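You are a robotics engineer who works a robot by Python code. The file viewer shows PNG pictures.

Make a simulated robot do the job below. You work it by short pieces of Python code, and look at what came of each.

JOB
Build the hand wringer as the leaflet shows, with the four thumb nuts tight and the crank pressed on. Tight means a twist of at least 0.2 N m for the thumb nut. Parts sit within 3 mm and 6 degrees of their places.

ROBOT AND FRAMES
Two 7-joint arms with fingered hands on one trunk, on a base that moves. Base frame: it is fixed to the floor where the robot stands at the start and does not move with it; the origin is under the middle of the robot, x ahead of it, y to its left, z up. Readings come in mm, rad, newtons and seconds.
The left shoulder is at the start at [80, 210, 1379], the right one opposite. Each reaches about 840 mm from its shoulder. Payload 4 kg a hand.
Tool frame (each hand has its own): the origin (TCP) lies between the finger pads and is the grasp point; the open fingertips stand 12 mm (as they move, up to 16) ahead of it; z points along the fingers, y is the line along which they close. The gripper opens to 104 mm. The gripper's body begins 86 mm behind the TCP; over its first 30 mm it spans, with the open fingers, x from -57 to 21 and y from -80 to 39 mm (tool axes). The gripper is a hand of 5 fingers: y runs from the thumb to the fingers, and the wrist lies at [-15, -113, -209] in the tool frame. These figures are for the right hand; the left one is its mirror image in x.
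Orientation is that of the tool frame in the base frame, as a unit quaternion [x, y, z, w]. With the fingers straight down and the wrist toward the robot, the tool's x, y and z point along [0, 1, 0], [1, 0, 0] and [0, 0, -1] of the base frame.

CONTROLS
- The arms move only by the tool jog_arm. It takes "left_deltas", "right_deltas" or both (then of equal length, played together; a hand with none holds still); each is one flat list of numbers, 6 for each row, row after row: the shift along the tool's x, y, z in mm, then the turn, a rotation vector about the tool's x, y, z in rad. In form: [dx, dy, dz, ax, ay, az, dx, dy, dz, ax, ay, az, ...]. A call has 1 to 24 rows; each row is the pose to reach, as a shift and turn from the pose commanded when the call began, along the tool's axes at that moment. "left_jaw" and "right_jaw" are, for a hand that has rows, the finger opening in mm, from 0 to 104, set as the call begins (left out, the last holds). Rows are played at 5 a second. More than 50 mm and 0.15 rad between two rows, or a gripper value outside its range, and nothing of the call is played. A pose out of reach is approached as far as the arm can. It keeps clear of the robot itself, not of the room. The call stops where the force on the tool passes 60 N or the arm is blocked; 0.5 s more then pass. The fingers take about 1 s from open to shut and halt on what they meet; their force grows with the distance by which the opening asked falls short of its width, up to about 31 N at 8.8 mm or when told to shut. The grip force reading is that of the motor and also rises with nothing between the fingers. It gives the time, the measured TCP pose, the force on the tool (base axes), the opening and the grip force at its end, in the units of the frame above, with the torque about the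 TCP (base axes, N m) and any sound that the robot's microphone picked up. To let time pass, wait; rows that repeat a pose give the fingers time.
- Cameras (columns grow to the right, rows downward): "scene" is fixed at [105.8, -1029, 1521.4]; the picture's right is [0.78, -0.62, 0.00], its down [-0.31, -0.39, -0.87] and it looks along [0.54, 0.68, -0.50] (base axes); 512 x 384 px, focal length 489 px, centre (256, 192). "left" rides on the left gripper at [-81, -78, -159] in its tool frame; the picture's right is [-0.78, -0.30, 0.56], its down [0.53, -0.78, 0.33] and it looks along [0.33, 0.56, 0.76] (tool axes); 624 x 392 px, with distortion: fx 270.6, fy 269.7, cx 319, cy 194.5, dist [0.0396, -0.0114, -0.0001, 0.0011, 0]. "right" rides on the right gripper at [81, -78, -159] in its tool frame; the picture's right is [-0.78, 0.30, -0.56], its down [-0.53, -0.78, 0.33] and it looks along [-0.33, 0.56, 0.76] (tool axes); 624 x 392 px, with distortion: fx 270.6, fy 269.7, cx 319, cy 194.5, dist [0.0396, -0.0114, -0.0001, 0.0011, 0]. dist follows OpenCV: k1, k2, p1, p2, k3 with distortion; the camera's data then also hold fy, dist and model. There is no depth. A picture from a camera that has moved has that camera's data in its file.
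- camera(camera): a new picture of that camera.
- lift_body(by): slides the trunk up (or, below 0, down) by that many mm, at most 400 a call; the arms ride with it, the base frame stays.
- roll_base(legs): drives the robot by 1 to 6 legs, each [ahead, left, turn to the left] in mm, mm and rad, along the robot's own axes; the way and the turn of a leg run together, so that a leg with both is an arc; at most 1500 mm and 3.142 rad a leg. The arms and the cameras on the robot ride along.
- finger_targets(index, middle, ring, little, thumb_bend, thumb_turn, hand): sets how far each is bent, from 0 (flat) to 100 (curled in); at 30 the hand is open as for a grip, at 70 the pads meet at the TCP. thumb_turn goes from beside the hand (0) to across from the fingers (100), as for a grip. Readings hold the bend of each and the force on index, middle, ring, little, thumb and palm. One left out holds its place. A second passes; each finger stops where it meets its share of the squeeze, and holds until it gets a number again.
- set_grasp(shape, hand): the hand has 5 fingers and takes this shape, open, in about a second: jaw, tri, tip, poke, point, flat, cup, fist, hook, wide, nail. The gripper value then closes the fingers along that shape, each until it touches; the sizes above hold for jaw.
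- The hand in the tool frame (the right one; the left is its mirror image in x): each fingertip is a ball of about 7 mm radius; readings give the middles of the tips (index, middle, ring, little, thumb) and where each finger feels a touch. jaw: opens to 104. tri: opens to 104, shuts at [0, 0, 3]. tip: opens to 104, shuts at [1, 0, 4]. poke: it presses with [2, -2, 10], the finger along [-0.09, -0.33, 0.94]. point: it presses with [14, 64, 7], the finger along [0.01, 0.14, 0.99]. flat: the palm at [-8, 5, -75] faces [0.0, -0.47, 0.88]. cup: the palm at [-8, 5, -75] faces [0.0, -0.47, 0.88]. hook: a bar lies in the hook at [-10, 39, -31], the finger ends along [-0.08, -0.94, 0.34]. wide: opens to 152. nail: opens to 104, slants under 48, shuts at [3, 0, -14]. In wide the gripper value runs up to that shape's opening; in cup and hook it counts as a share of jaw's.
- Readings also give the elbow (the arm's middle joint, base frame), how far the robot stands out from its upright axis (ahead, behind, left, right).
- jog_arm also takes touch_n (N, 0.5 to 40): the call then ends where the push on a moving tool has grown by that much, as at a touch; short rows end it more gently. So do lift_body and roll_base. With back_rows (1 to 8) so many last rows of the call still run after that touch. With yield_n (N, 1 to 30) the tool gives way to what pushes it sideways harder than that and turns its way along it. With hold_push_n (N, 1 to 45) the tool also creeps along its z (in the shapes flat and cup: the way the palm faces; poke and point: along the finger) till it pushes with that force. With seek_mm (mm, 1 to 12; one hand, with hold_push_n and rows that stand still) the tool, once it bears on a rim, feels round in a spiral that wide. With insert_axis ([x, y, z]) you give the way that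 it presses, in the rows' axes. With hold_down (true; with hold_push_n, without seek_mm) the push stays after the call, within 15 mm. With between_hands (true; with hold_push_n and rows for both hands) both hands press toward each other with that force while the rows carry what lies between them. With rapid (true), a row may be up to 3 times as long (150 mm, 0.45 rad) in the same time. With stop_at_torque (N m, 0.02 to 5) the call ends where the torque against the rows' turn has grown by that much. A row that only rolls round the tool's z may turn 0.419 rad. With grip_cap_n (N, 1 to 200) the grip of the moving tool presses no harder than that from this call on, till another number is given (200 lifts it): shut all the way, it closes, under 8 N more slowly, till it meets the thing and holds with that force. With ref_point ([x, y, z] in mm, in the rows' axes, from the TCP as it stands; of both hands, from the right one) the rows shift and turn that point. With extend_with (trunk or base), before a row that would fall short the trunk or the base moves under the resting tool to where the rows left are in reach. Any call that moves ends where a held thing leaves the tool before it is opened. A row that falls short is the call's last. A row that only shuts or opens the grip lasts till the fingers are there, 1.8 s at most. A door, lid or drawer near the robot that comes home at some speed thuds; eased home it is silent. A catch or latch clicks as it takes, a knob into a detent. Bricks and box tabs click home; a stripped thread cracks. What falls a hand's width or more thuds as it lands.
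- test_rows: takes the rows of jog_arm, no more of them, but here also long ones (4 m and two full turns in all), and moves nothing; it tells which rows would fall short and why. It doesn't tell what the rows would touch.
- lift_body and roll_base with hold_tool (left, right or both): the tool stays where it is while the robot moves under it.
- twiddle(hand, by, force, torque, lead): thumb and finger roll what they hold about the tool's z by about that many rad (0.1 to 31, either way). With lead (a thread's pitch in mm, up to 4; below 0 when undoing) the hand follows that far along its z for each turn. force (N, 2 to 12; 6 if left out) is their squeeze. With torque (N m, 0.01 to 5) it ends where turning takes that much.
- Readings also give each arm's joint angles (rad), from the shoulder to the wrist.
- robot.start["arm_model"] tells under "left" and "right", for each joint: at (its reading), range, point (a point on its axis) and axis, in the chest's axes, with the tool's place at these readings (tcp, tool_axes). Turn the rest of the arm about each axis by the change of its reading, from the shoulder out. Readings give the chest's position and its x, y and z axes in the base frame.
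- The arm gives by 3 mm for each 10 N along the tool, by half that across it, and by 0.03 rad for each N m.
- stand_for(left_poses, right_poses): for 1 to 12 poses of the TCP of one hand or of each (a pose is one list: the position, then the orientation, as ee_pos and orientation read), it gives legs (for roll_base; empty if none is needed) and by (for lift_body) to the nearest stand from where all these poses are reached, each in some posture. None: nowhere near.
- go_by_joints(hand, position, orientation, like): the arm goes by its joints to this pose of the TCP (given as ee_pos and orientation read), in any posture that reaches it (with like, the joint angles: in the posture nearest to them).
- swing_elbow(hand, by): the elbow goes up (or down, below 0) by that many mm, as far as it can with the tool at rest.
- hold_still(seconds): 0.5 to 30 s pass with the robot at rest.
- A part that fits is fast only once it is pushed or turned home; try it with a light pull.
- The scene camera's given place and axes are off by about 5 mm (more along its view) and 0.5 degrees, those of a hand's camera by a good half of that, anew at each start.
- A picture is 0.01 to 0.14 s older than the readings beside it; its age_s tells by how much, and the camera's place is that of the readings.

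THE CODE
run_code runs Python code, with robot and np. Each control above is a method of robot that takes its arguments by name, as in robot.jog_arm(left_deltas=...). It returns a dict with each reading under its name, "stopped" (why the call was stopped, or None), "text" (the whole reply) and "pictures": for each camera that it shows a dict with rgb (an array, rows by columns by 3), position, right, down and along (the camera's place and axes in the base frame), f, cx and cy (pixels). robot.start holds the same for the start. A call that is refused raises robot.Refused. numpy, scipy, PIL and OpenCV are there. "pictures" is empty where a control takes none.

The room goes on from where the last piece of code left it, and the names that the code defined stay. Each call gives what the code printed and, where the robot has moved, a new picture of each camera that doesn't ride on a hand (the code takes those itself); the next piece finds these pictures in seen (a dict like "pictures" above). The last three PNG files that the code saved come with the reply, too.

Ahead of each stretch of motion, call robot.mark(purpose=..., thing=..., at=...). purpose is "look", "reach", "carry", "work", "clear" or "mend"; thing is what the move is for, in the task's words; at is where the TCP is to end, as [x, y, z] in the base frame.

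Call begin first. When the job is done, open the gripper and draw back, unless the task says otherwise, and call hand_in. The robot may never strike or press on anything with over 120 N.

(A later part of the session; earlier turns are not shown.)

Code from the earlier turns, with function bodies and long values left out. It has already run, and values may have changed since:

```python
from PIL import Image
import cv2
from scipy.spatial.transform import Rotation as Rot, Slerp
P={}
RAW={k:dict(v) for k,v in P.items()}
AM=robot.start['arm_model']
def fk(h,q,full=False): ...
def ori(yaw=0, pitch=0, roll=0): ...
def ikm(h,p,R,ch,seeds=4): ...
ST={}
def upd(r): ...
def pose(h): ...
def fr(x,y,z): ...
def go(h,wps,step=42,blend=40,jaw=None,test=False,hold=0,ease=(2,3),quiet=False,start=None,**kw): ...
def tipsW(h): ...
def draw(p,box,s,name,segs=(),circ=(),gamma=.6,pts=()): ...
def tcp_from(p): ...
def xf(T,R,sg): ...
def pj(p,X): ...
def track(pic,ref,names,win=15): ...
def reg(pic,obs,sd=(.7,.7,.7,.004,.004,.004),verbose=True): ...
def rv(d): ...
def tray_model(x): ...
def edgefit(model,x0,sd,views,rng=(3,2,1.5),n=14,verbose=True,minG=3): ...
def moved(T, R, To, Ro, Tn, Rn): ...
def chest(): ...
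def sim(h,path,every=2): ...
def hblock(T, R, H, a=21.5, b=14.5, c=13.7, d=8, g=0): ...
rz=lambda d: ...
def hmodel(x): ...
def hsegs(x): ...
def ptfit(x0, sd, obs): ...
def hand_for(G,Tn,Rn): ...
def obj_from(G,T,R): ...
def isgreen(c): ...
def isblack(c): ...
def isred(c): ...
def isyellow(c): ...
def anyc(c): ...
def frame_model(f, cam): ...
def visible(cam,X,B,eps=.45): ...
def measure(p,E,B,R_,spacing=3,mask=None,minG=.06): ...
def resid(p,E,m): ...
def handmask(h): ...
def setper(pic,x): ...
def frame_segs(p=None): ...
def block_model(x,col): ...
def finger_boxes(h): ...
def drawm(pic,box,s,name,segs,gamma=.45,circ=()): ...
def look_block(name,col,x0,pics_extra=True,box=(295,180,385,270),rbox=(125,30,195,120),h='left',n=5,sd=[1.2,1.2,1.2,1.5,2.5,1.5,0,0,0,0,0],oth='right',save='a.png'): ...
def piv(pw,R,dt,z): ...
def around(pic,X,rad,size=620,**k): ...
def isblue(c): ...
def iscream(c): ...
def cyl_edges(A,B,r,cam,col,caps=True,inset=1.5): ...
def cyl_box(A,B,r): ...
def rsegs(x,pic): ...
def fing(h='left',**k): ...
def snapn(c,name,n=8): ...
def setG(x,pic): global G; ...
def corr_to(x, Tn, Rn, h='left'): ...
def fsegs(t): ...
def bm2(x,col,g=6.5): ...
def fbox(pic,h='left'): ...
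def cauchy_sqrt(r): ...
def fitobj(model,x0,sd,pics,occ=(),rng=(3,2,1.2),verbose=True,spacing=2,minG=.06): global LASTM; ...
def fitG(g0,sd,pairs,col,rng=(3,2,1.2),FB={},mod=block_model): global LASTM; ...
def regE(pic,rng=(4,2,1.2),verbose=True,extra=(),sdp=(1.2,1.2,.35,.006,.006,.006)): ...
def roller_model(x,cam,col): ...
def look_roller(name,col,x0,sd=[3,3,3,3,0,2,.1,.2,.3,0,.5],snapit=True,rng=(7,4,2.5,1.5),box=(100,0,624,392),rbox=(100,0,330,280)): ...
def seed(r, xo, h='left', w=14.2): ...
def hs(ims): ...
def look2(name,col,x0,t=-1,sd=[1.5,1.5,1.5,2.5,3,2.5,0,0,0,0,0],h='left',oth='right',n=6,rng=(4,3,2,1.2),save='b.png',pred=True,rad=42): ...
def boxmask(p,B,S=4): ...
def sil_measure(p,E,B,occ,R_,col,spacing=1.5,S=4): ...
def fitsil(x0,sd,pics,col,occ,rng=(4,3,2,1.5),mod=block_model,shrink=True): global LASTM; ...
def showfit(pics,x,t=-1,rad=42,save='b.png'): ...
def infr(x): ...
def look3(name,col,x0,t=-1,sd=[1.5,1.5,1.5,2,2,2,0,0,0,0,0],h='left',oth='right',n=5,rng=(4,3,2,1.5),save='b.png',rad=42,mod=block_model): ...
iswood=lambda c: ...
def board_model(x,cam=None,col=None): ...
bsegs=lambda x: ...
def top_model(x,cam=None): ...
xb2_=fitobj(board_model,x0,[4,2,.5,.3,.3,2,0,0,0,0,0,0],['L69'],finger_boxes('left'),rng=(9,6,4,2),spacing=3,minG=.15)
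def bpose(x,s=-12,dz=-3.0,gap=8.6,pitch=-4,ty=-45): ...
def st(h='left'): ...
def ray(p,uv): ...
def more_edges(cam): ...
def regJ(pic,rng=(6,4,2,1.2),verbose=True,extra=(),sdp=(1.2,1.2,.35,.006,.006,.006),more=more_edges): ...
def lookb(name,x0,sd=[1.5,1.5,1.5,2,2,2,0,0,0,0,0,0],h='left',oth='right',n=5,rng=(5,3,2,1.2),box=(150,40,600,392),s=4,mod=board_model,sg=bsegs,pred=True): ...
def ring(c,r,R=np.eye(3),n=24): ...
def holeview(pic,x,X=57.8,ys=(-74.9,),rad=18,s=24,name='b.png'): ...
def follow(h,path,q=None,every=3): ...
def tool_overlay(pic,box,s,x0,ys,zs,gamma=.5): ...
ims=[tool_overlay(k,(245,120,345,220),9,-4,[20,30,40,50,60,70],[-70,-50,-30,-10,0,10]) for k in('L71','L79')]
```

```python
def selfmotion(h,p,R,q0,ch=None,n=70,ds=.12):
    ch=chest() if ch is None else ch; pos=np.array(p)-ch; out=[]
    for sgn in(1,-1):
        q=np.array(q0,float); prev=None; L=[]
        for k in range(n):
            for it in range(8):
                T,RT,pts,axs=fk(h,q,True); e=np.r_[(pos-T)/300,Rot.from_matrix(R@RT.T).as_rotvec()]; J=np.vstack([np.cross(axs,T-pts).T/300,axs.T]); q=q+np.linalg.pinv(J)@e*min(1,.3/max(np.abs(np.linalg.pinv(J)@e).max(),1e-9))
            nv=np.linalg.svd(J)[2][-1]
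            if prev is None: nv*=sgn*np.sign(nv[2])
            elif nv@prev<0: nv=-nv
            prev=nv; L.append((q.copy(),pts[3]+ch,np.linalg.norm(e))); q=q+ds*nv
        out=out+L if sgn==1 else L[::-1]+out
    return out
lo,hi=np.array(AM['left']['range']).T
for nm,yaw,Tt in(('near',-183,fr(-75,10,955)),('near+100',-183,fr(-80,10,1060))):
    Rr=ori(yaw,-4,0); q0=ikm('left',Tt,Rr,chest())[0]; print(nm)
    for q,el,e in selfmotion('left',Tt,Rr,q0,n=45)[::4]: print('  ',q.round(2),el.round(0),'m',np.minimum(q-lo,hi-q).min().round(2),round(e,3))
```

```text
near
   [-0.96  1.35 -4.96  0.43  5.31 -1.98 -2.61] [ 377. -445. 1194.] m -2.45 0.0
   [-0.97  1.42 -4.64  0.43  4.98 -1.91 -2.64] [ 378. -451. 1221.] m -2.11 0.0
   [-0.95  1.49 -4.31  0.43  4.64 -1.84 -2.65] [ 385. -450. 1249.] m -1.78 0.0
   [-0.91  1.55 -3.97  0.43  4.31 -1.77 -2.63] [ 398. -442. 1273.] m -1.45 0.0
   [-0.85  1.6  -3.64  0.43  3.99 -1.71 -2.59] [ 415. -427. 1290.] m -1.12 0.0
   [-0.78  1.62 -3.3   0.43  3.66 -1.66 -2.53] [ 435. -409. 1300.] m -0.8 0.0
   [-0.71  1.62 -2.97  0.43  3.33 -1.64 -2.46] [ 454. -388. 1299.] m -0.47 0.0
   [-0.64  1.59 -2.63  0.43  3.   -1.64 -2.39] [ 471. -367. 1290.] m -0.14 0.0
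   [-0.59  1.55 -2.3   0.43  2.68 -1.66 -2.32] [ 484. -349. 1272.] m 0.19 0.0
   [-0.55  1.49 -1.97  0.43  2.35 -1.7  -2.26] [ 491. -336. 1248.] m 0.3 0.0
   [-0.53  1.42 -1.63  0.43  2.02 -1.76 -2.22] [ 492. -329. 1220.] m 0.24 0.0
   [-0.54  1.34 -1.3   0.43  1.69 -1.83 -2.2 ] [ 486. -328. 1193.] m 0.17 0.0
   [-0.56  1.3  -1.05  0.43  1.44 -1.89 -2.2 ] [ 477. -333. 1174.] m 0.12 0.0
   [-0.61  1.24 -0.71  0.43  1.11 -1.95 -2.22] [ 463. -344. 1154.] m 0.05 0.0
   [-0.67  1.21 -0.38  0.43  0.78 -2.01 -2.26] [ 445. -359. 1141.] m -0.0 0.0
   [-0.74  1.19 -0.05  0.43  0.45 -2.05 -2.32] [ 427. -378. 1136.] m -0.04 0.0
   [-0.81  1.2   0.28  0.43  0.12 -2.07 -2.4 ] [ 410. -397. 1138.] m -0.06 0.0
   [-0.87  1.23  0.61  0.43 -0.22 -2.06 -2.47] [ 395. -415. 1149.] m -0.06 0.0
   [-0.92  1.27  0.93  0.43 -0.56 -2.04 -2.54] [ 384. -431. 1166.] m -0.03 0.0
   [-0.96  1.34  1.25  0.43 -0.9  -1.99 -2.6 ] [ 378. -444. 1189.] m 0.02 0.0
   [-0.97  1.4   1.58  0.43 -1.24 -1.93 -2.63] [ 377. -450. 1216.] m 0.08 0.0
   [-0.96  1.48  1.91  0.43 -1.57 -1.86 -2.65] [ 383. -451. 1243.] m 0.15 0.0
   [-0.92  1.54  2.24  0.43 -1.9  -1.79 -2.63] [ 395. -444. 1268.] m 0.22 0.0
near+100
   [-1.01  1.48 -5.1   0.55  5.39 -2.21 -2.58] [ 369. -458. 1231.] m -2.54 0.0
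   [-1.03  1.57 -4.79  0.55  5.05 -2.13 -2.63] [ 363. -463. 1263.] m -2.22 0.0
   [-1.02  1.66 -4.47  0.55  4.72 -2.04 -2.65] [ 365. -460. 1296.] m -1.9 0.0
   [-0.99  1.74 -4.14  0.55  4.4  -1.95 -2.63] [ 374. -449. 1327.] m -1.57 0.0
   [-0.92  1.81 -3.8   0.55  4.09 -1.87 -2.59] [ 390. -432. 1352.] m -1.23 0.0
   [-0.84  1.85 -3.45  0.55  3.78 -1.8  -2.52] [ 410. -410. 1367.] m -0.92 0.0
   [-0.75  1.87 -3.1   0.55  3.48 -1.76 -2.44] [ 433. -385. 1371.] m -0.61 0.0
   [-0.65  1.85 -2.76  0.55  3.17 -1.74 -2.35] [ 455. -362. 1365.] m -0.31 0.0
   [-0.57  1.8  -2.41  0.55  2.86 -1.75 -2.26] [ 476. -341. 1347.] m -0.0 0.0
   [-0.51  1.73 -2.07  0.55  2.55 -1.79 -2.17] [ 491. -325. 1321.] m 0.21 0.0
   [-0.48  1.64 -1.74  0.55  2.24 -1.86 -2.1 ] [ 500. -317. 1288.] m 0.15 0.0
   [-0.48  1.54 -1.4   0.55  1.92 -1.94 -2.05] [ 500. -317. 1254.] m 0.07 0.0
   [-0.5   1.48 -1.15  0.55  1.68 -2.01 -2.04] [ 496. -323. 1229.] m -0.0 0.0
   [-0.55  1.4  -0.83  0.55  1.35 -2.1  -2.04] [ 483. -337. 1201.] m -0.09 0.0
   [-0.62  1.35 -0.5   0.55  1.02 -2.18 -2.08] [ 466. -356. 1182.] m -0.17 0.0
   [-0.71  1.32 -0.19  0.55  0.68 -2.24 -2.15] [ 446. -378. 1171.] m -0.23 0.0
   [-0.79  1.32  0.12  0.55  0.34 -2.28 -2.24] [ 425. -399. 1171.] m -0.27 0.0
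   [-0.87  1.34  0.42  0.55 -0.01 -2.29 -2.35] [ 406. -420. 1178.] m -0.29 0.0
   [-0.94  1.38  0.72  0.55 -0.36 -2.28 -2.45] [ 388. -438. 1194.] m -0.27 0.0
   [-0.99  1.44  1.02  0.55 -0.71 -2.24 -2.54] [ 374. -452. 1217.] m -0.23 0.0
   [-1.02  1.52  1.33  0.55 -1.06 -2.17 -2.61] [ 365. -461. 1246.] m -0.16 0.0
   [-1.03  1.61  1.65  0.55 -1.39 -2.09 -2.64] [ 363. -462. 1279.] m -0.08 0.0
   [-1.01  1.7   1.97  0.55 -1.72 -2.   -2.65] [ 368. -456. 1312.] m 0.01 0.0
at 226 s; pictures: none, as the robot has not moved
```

```python
T,R=pose('left')
Tg,Rg=bpose(xb2_,s=-6,dz=-1.7,gap=8.6,pitch=1,ty=-45); print(Tg)
r=go('left',[(T+[0.5,0,15],R,6),(T+[12,0,45],R)],step=14,ease=(2,0),touch_n=6); st()
if not r['stopped']:
    robot.mark(purpose='reach',thing='wooden board',at=Tg.tolist())
    wp=[(np.array([700,-580,1100.]),R,40),(np.array([620,-380,1100.]),Rg,70),(Tg+[10,-15,90],Rg,40),(Tg+[0,0,20],Rg)]
    r=go('left',wp,step=44,ease=(1,4)); st()
    snapn('left','L80',5)
    x=fitobj(board_model,xb2_,[2,2,.5,.3,.3,2,0,0,0,0,0,0],['L80'],finger_boxes('left'),rng=(6,3,2,1.2))
    draw(P['L80'],(0,0,624,392),3,'a.png',segs=bsegs(x),circ=[(t,7) for t in tipsW('left')],gamma=.7)
    T,R=tcp_from(P['L80']); print(((T+np.array(ST['left_fingertips'])@R.T-x[:3])@rz(x[5])).round(1))
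```

```text
[ 492.9640019  -179.91384396  880.00029978]
t 229.0 stopped: None
  left pos [708.3, -588.2, 995.9] F [0.5, -0.4, 0.6] T [-0.01, 0.01, 0.03] w 65.7 gf 0.1 ff [0.1, 0.0, 0.0, 0.1, 0.1, 0.0] elbow [338.6, -447.4, 1159.3]
  err [ 1.4  0.1 -0.7] [0. 0. 0.]
229.0 [708.3, -588.2, 995.9] bend [48.0, 48.0, 41.0, 41.0, 41.0, 100.0] ff [0.1, 0.0, 0.0, 0.1, 0.1, 0.0] 
  tips [[-5.8, 36.2, 4.0], [12.1, 35.1, 3.6], [28.6, 45.4, -0.3], [42.8, 44.9, -14.1], [3.6, -44.0, 3.2]] touch [[-6.5, 3.2, 4.0], [12.7, 1.8, 3.1], None, None, [1.6, -38.4, 3.0]] F [0.5, -0.4, 0.6]
t 232.8 stopped: None
  left pos [491.9, -181.3, 900.0] F [0.2, 0.1, 0.5] T [0.01, 0.02, -0.01] w 65.7 gf 0.1 ff [0.1, 0.0, 0.1, 0.0, 0.1, 0.1] elbow [216.7, -411.5, 1058.4]
  err [-1.1 -1.4 -0. ] [-0.07  0.11  0.07]
232.8 [491.9, -181.3, 900.0] bend [48.0, 48.0, 41.0, 41.0, 41.0, 100.0] ff [0.1, 0.0, 0.1, 0.0, 0.1, 0.1] 
  tips [[-5.8, 36.2, 4.0], [12.1, 35.1, 3.6], [28.6, 45.4, -0.3], [42.8, 44.9, -14.1], [3.6, -44.0, 3.2]] touch [[-6.5, 3.2, 4.0], [12.7, 1.8, 3.1], None, None, [1.6, -38.4, 3.0]] F [0.2, 0.1, 0.5]
fit [476.06, -175.02, 878.33, -0.38, -0.48, -1.1, 19.9, 93.0, 9.7, 75.0, 4.6, 0.0] sd [0.1, 0.06, 0.24, 0.16, 0.25, 0.08] {'L80': 165}
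[[ 51.7 -11.3  19.2]
 [ 50.5   6.6  19.6]
 [ 60.6  23.2  23.6]
 [ 59.9  37.4  37.4]
 [-28.6  -2.2  19. ]]
at 233 s; pictures: scene, a.png
```

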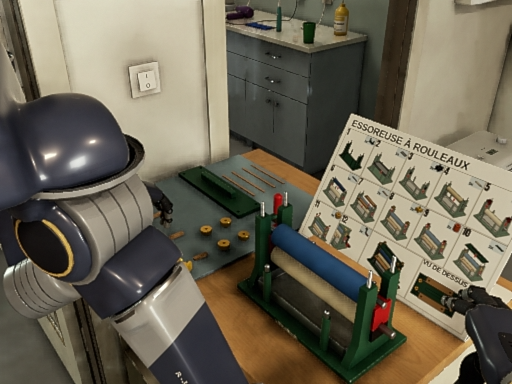

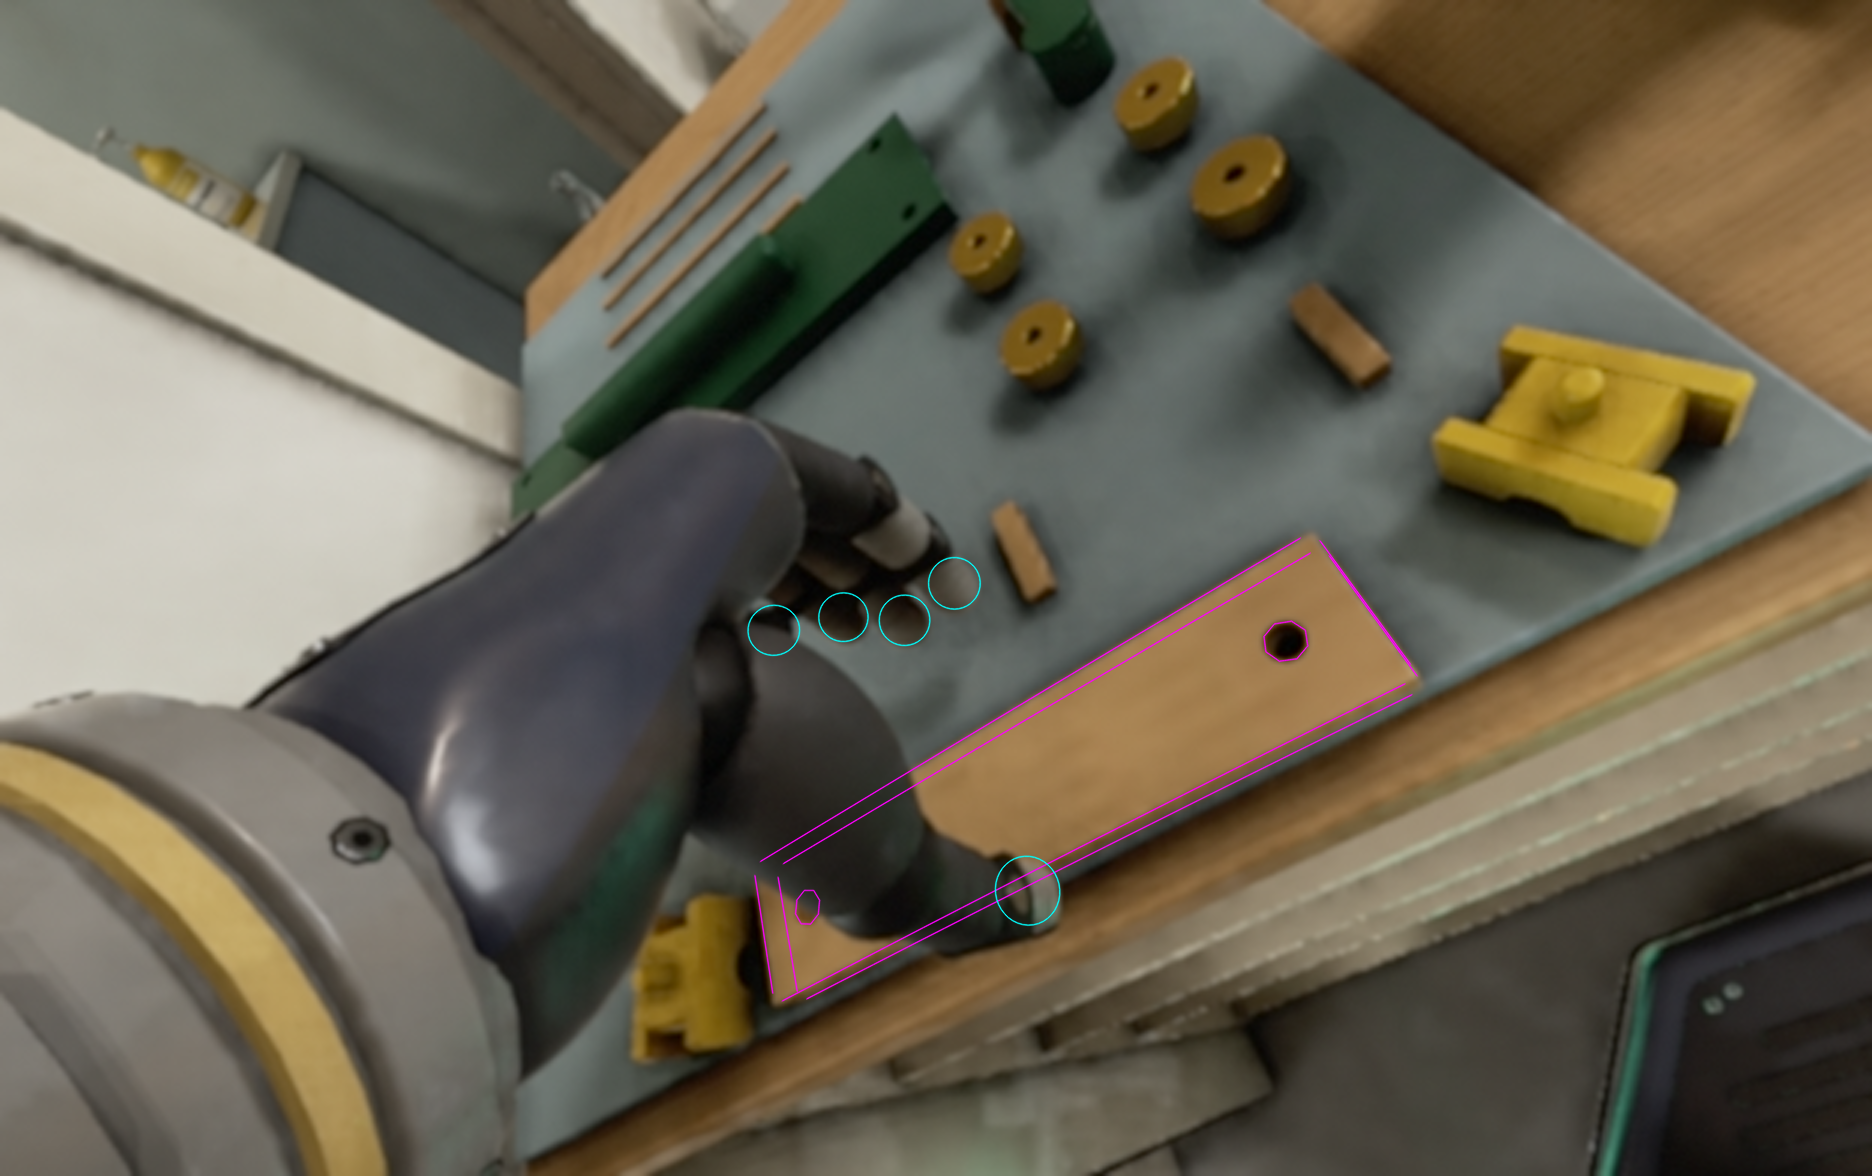

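```python
xb2_=x
r=fing(index=57,middle=57)
T,R=tcp_from(P['L80']); tp=((T+np.array(ST['left_fingertips'])@R.T-x[:3])@rz(x[5])); print(tp.round(1))
T,R=pose('left'); dz=-1.4-tp[:2,2].min(); print(dz)
r=go('left',[(T+[0,0,dz],R)],step=7,touch_n=1.5,hold=1); st()
snapn('left','L81',5)
x=fitobj(board_model,xb2_,[2,2,.5,.3,.3,2,0,0,0,0,0,0],['L81'],finger_boxes('left'),rng=(6,3,2,1.2))
draw(P['L81'],(200,130,560,392),5,'a.png',segs=bsegs(x),circ=[(t,7) for t in tipsW('left')],gamma=.7)
T,R=tcp_from(P['L81']); print(((T+np.array(ST['left_fingertips'])@R.T-x[:3])@rz(x[5])).round(1)); print(tipsW('left').round(1))
```

```text
t 233.6 None bend [55.0, 56.0, 41.0, 41.0, 41.0, 100.0] ff [0.0, 0.0, 0.0, 0.0, 0.1, 0.1] w 55.8 F [-0.05, 0.2, -0.39] 
  tips [[-6.0, 26.1, 4.0], [11.0, 24.8, 4.2], [28.6, 45.4, -0.3], [42.8, 44.9, -14.1], [3.6, -44.0, 3.2]] None
[[ 41.6 -11.5  19.1]
 [ 40.2   5.5  18.9]
 [ 60.6  23.2  23.6]
 [ 59.9  37.4  37.4]
 [-28.6  -2.2  19. ]]
-20.25716886100442
t 235.3 stopped: None
  left pos [492.3, -181.8, 880.5] F [0.1, 0.0, 0.1] T [0.01, -0.02, 0.01] w 55.4 gf 0.1 ff [0.1, 0.0, 0.1, 0.1, 0.1, 0.0] elbow [227.3, -427.2, 1068.8]
  err [ 0.3 -0.4  0.4] [-0.08  0.08 -0.  ]
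235.3 [492.3, -181.8, 880.5] bend [55.0, 56.0, 41.0, 41.0, 41.0, 100.0] ff [0.1, 0.0, 0.1, 0.1, 0.1, 0.0] 
  tips [[-6.0, 26.1, 4.0], [11.0, 24.8, 4.2], [28.6, 45.4, -0.3], [42.8, 44.9, -14.1], [3.6, -44.0, 3.2]] touch [[-6.5, 3.2, 4.0], [12.7, 1.8, 3.1], None, None, [1.6, -38.4, 3.0]] F [0.1, 0.0, 0.1]
fit [476.97, -174.86, 878.37, -0.13, -0.38, -1.08, 19.9, 93.0, 9.7, 75.0, 4.6, 0.0] sd [0.1, 0.06, 0.22, 0.15, 0.24, 0.07] {'L81': 175}
[[ 40.1 -11.8  -0.6]
 [ 38.7   5.2  -0.8]
 [ 59.1  22.8   4. ]
 [ 58.4  37.   17.8]
 [-30.1  -2.5  -0.8]]
[[ 518.4 -188.2  876.9]
 [ 517.3 -171.2  876.7]
 [ 538.2 -154.   881.5]
 [ 537.7 -139.7  895.2]
 [ 448.4 -177.5  876.6]]
at 235 s; pictures: scene, a.png
```

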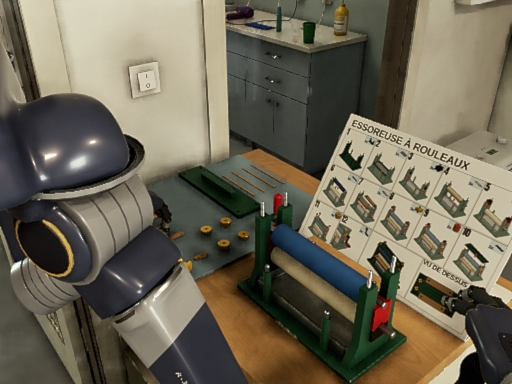

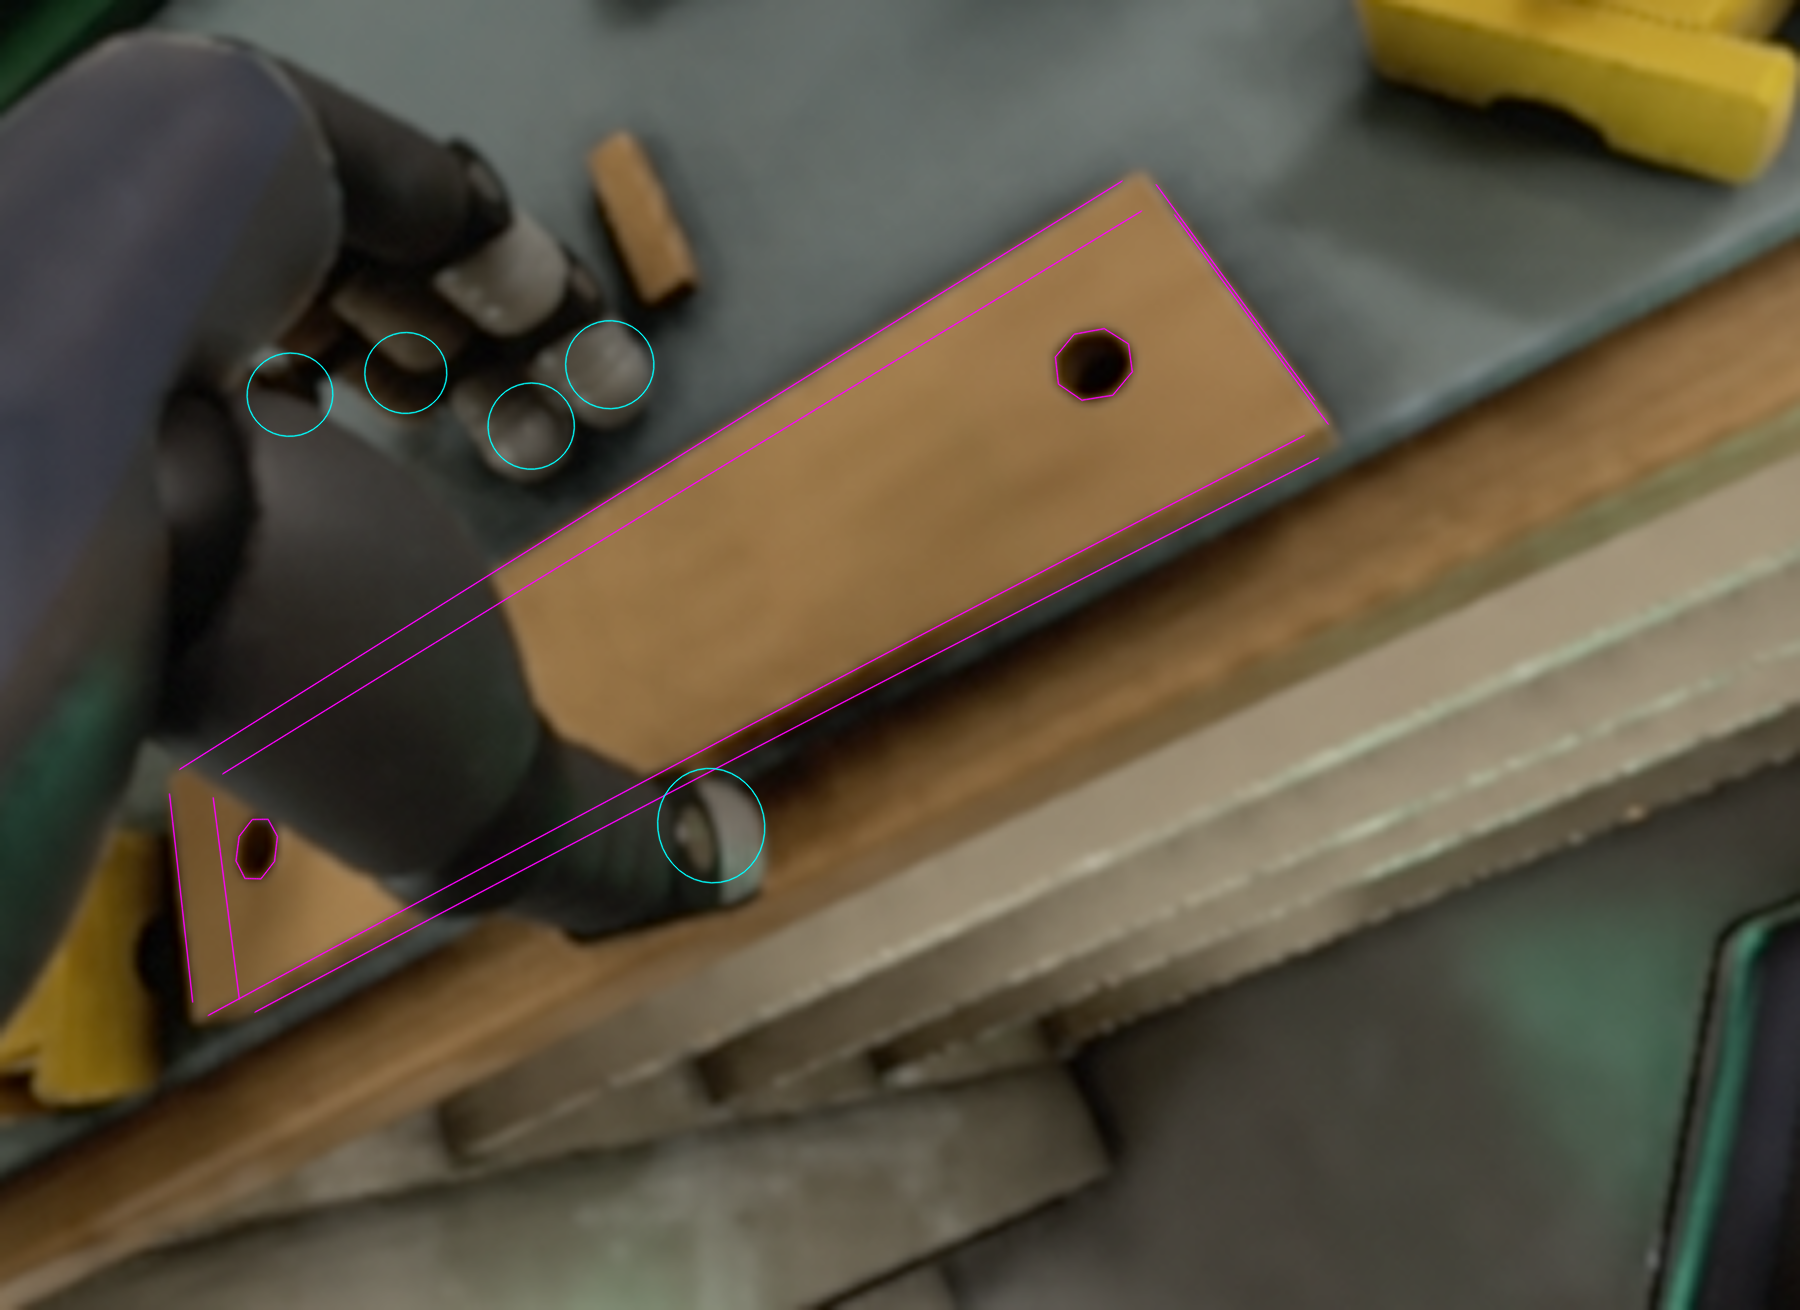

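```python
r=fing(index=70,middle=70,thumb_bend=47)
snapn('left','L82',5); st()
x=fitobj(board_model,xb2_,[3,2,1.5,2,3,4,0,0,0,0,0,0],['L82'],finger_boxes('left'),rng=(8,5,3,1.5))
draw(P['L82'],(200,130,560,392),5,'a.png',segs=bsegs(x),circ=[(t,7) for t in tipsW('left')],gamma=.7)
T,R=tcp_from(P['L82']); print(((T+np.array(ST['left_fingertips'])@R.T-x[:3])@rv(x[3:6])).round(1))
print(((T+np.array([t for t in ST['left_touch'] if t])@R.T-x[:3])@rv(x[3:6])).round(1))
```

```text
t 236.5 None bend [66.0, 66.0, 41.0, 41.0, 49.0, 100.0] ff [4.3, 3.6, 0.0, 0.1, 5.7, 0.0] w 36.5 F [1.07, 0.0, 2.13] 
  tips [[-6.5, 9.5, 4.9], [11.9, 9.5, 6.3], [28.6, 45.4, -0.3], [42.8, 44.9, -14.1], [3.0, -42.2, 2.7]] [[-5.7, 3.9, 4.8], [10.6, 5.6, 10.6], None, None, [3.6, -36.3, 3.0]]
noise 3.2
236.5 [492.2, -181.3, 882.6] bend [66.0, 66.0, 41.0, 41.0, 49.0, 100.0] ff [4.3, 3.6, 0.0, 0.1, 5.7, 0.0] 
  tips [[-6.5, 9.5, 4.9], [11.9, 9.5, 6.3], [28.6, 45.4, -0.3], [42.8, 44.9, -14.1], [3.0, -42.2, 2.7]] touch [[-5.7, 3.9, 4.8], [10.6, 5.6, 10.6], None, None, [3.6, -36.3, 3.0]] F [-0.1, 0.8, 4.5]
fit [474.99, -174.06, 877.98, -0.51, 0.53, -0.51, 19.9, 93.0, 9.7, 75.0, 4.6, 0.0] sd [0.12, 0.06, 0.29, 0.19, 0.43, 0.09] {'L82': 164}
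[[ 26.2 -12.5  -0.6]
 [ 26.4   5.9  -1.8]
 [ 62.2  22.2   5.9]
 [ 61.5  36.3  19.8]
 [-25.5  -2.7   0.4]]
[[ 20.6 -11.7  -0.6]
 [ 22.6   4.6  -6.2]
 [-19.6  -2.1   0.3]]
at 236 s; pictures: scene, a.png
```

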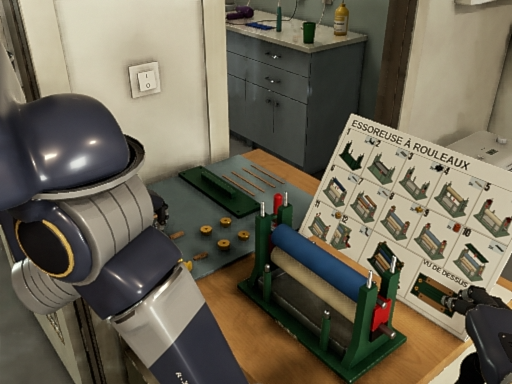

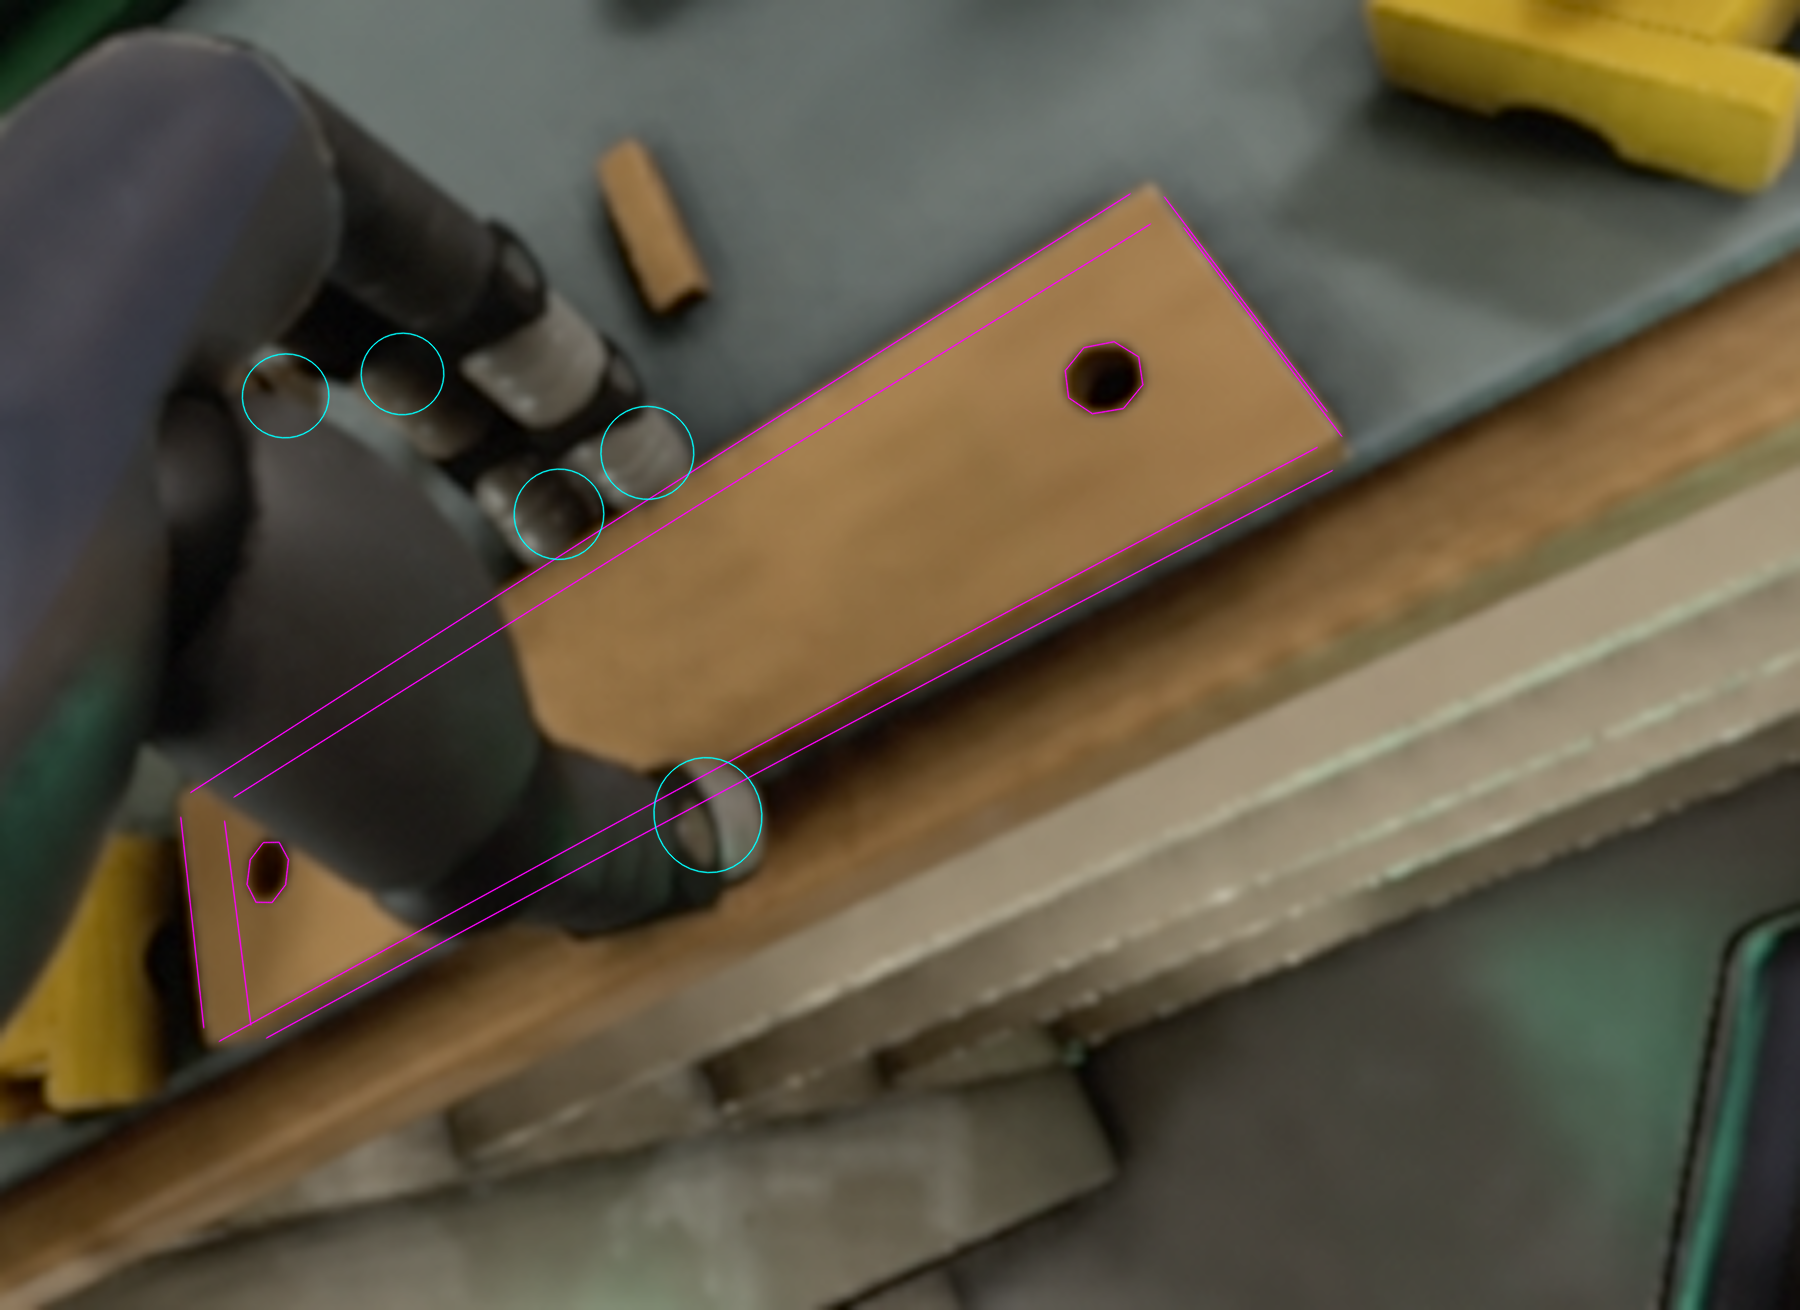

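```python
T,R=pose('left'); tp=tipsW('left')[1]
Rn=rv([0,-1.5,0])@R; Tn=tp+rv([0,-1.5,0])@(T-tp)+[0,0,-3]; print(Tn-T, (Tn+Rn@np.array(ST['left_fingertips'][4]))-tipsW('left')[4])
r=go('left',[(Tn,Rn)],step=3,hold=2); 
snapn('left','L83',5); st()
x=fitobj(board_model,x,[3,2,1.5,2,3,4,0,0,0,0,0,0],['L83'],finger_boxes('left'),rng=(5,3,1.5))
draw(P['L83'],(200,130,560,392),5,'a.png',segs=bsegs(x),circ=[(t,7) for t in tipsW('left')],gamma=.7)
T,R=tcp_from(P['L83']); print(((T+np.array(ST['left_fingertips'])@R.T-x[:3])@rv(x[3:6])).round(1))
print(((T+np.array([t for t in ST['left_touch'] if t])@R.T-x[:3])@rv(x[3:6])).round(1))
```

```text
[-0.15726556  0.         -3.25879727] [-0.05343876  0.         -4.35944377]
t 237.9 stopped: None
  left pos [491.2, -181.1, 881.5] F [0.0, 0.3, 9.4] T [0.05, 0.0, -0.05] w 35.9 gf 14.1 ff [5.5, 11.9, 0.1, 0.1, 11.1, 0.0] elbow [221.9, -426.0, 1070.3]
  err [-0.8  0.2  2.2] [ 0.31 -0.12  0.01]
noise 4.22
237.9 [491.2, -181.1, 881.5] bend [68.0, 67.0, 41.0, 41.0, 46.0, 100.0] ff [5.5, 11.9, 0.1, 0.1, 11.1, 0.0] 
  tips [[-6.2, 8.7, 3.0], [12.7, 8.2, 6.2], [28.6, 45.4, -0.3], [42.8, 44.9, -14.1], [0.5, -41.5, 2.9]] touch [[-6.0, 3.3, 3.6], [10.3, 6.1, 10.0], None, None, [0.5, -36.0, 2.8]] F [0.0, 0.3, 9.4]
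fit [474.96, -175.07, 877.77, -0.09, -0.56, 1.68, 19.9, 93.0, 9.7, 75.0, 4.6, 0.0] sd [0.14, 0.07, 0.3, 0.22, 0.41, 0.1] {'L83': 167}
[[ 24.9 -12.5   0.8]
 [ 25.4   6.5  -2.2]
 [ 63.1  20.5   5.7]
 [ 62.8  34.6  19.6]
 [-24.9  -3.4  -0.8]]
[[ 19.6 -12.    0. ]
 [ 23.4   4.2  -6.1]
 [-19.4  -3.6  -0.5]]
at 238 s; pictures: scene, a.png
```

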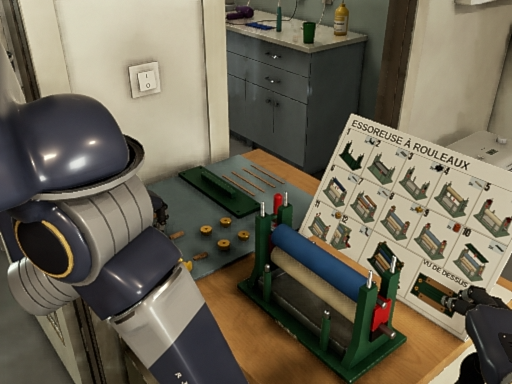

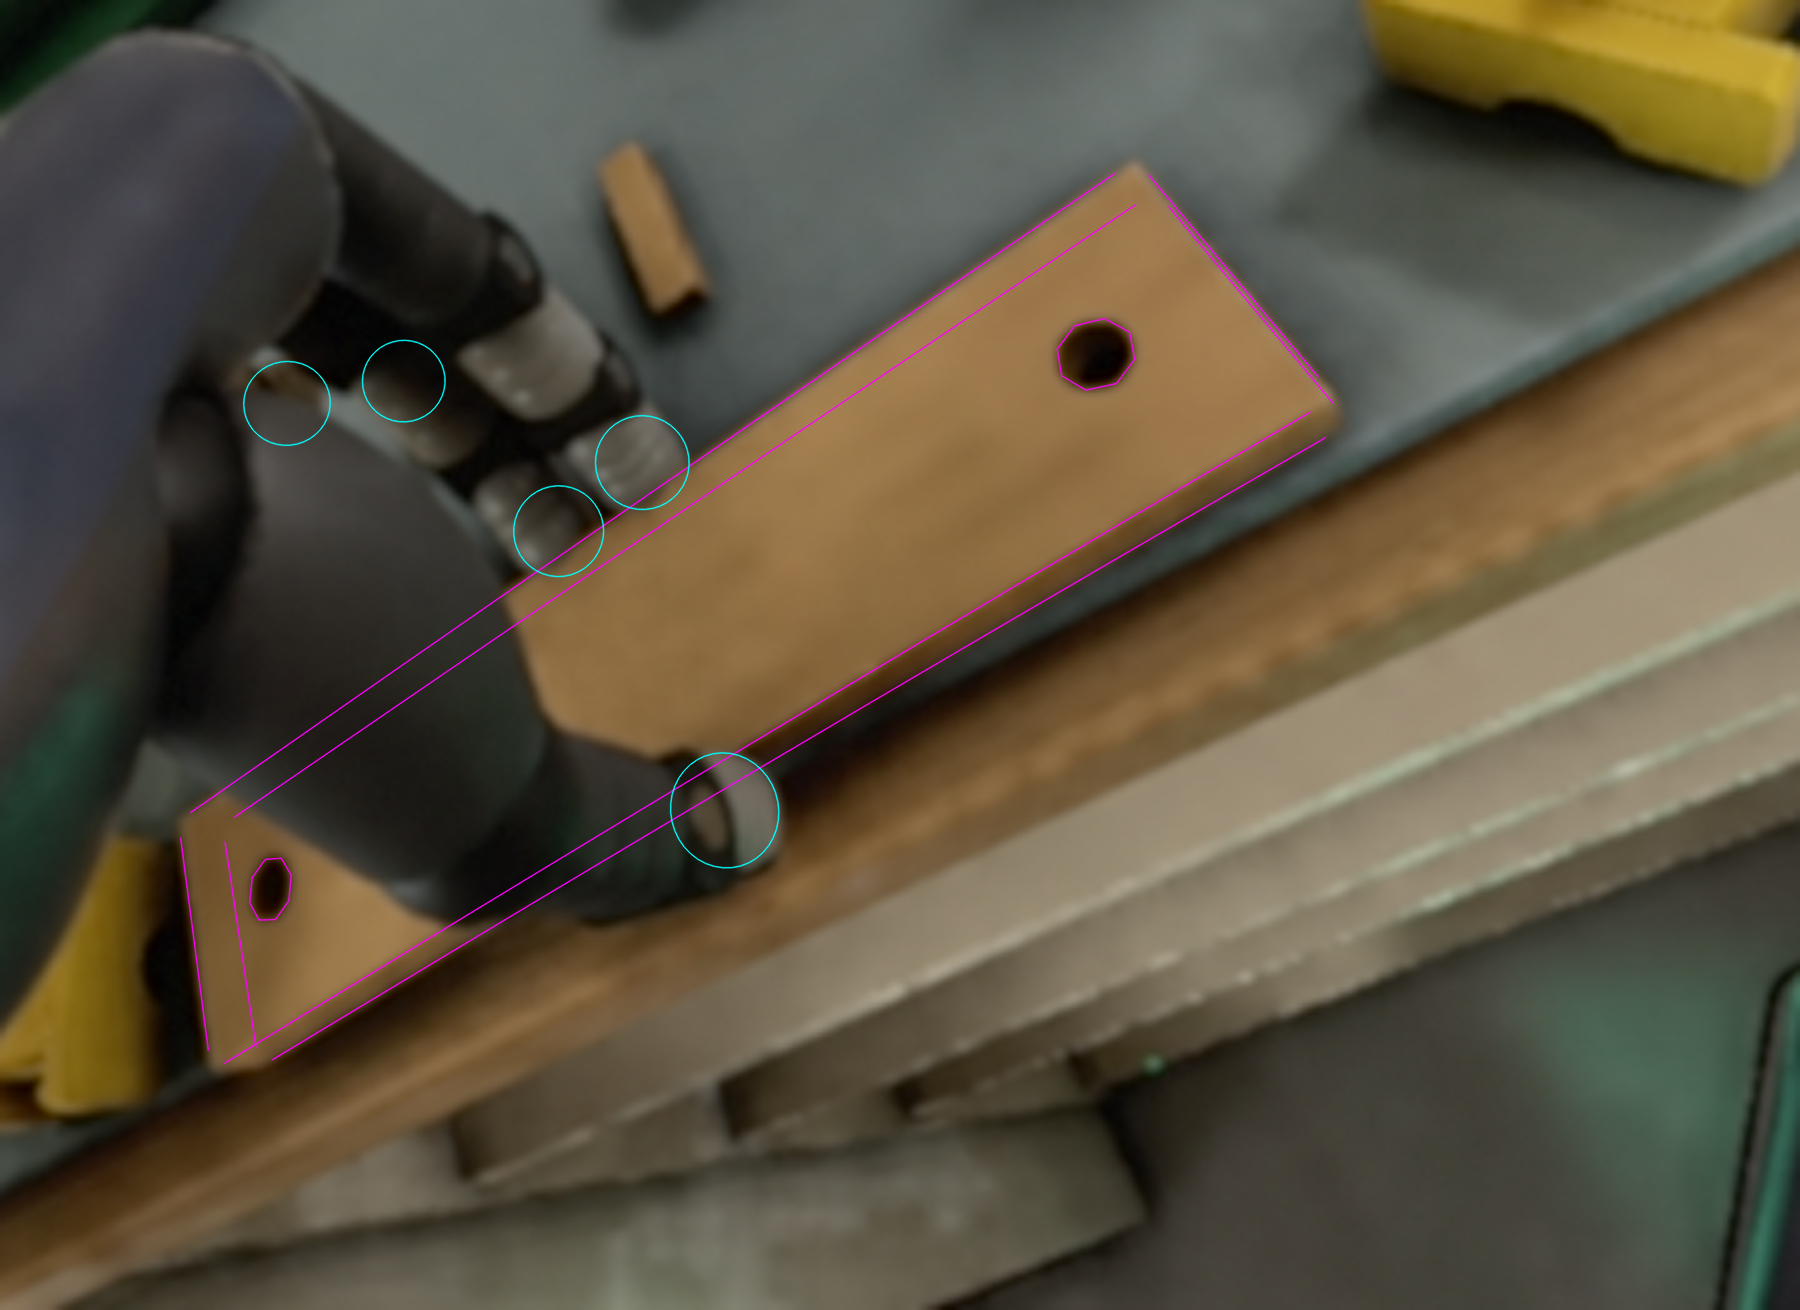

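```python
T,R=pose('left')
robot.mark(purpose='carry',thing='wooden board',at=fr(-75,10,958).tolist())
r=go('left',[(T+[0,0,32],R)],step=10,ease=(3,2)); 
snapn('left','L84',5); st()
x0=x.copy(); x0[2]+=pose('left')[0][2]-T[2]
x=fitobj(board_model,x0,[3,2,3,3,4,4,0,0,0,0,0,0],['L84'],finger_boxes('left'),rng=(10,6,3,1.5))
draw(P['L84'],(200,130,560,392),5,'a.png',segs=bsegs(x),circ=[(t,7) for t in tipsW('left')],gamma=.7)
T,R=tcp_from(P['L84']); print(((T+np.array(ST['left_fingertips'])@R.T-x[:3])@rv(x[3:6])).round(1))
print(((T+np.array([t for t in ST['left_touch'] if t])@R.T-x[:3])@rv(x[3:6])).round(1))
```

```text
t 239.4 stopped: None
  left pos [492.1, -181.0, 909.3] F [-0.6, 0.0, -0.6] T [0.01, 0.0, -0.01] w 35.8 gf 11.0 ff [6.9, 3.9, 0.0, 0.0, 10.9, 0.1] elbow [227.7, -424.6, 1070.6]
  err [ 0.9  0.1 -4.2] [-0.08  0.24  0.16]
noise 3.52
239.4 [492.1, -181.0, 909.3] bend [68.0, 67.0, 41.0, 41.0, 47.0, 100.0] ff [6.9, 3.9, 0.0, 0.0, 10.9, 0.1] 
  tips [[-5.6, 7.9, 5.4], [11.5, 8.1, 6.5], [28.6, 45.4, -0.3], [42.8, 44.9, -14.1], [1.5, -41.5, 3.3]] touch [[-6.3, 4.9, 4.7], [12.2, 2.8, 6.7], None, None, [0.9, -37.5, 3.7]] F [-0.6, 0.0, -0.6]
fit [475.11, -174.65, 904.9, -3.07, 1.22, 1.21, 19.9, 93.0, 9.7, 75.0, 4.6, 0.0] sd [0.14, 0.06, 0.29, 0.2, 0.4, 0.1] {'L84': 166}
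[[ 24.7 -11.8  -0.4]
 [ 25.7   5.4  -0.5]
 [ 63.1  20.5   9.5]
 [ 62.3  33.9  24. ]
 [-24.4  -2.7  -0.8]]
[[ 21.7 -12.4   0.1]
 [ 20.4   6.3  -1. ]
 [-20.4  -3.5  -1. ]]
at 239 s; pictures: scene, a.png
```

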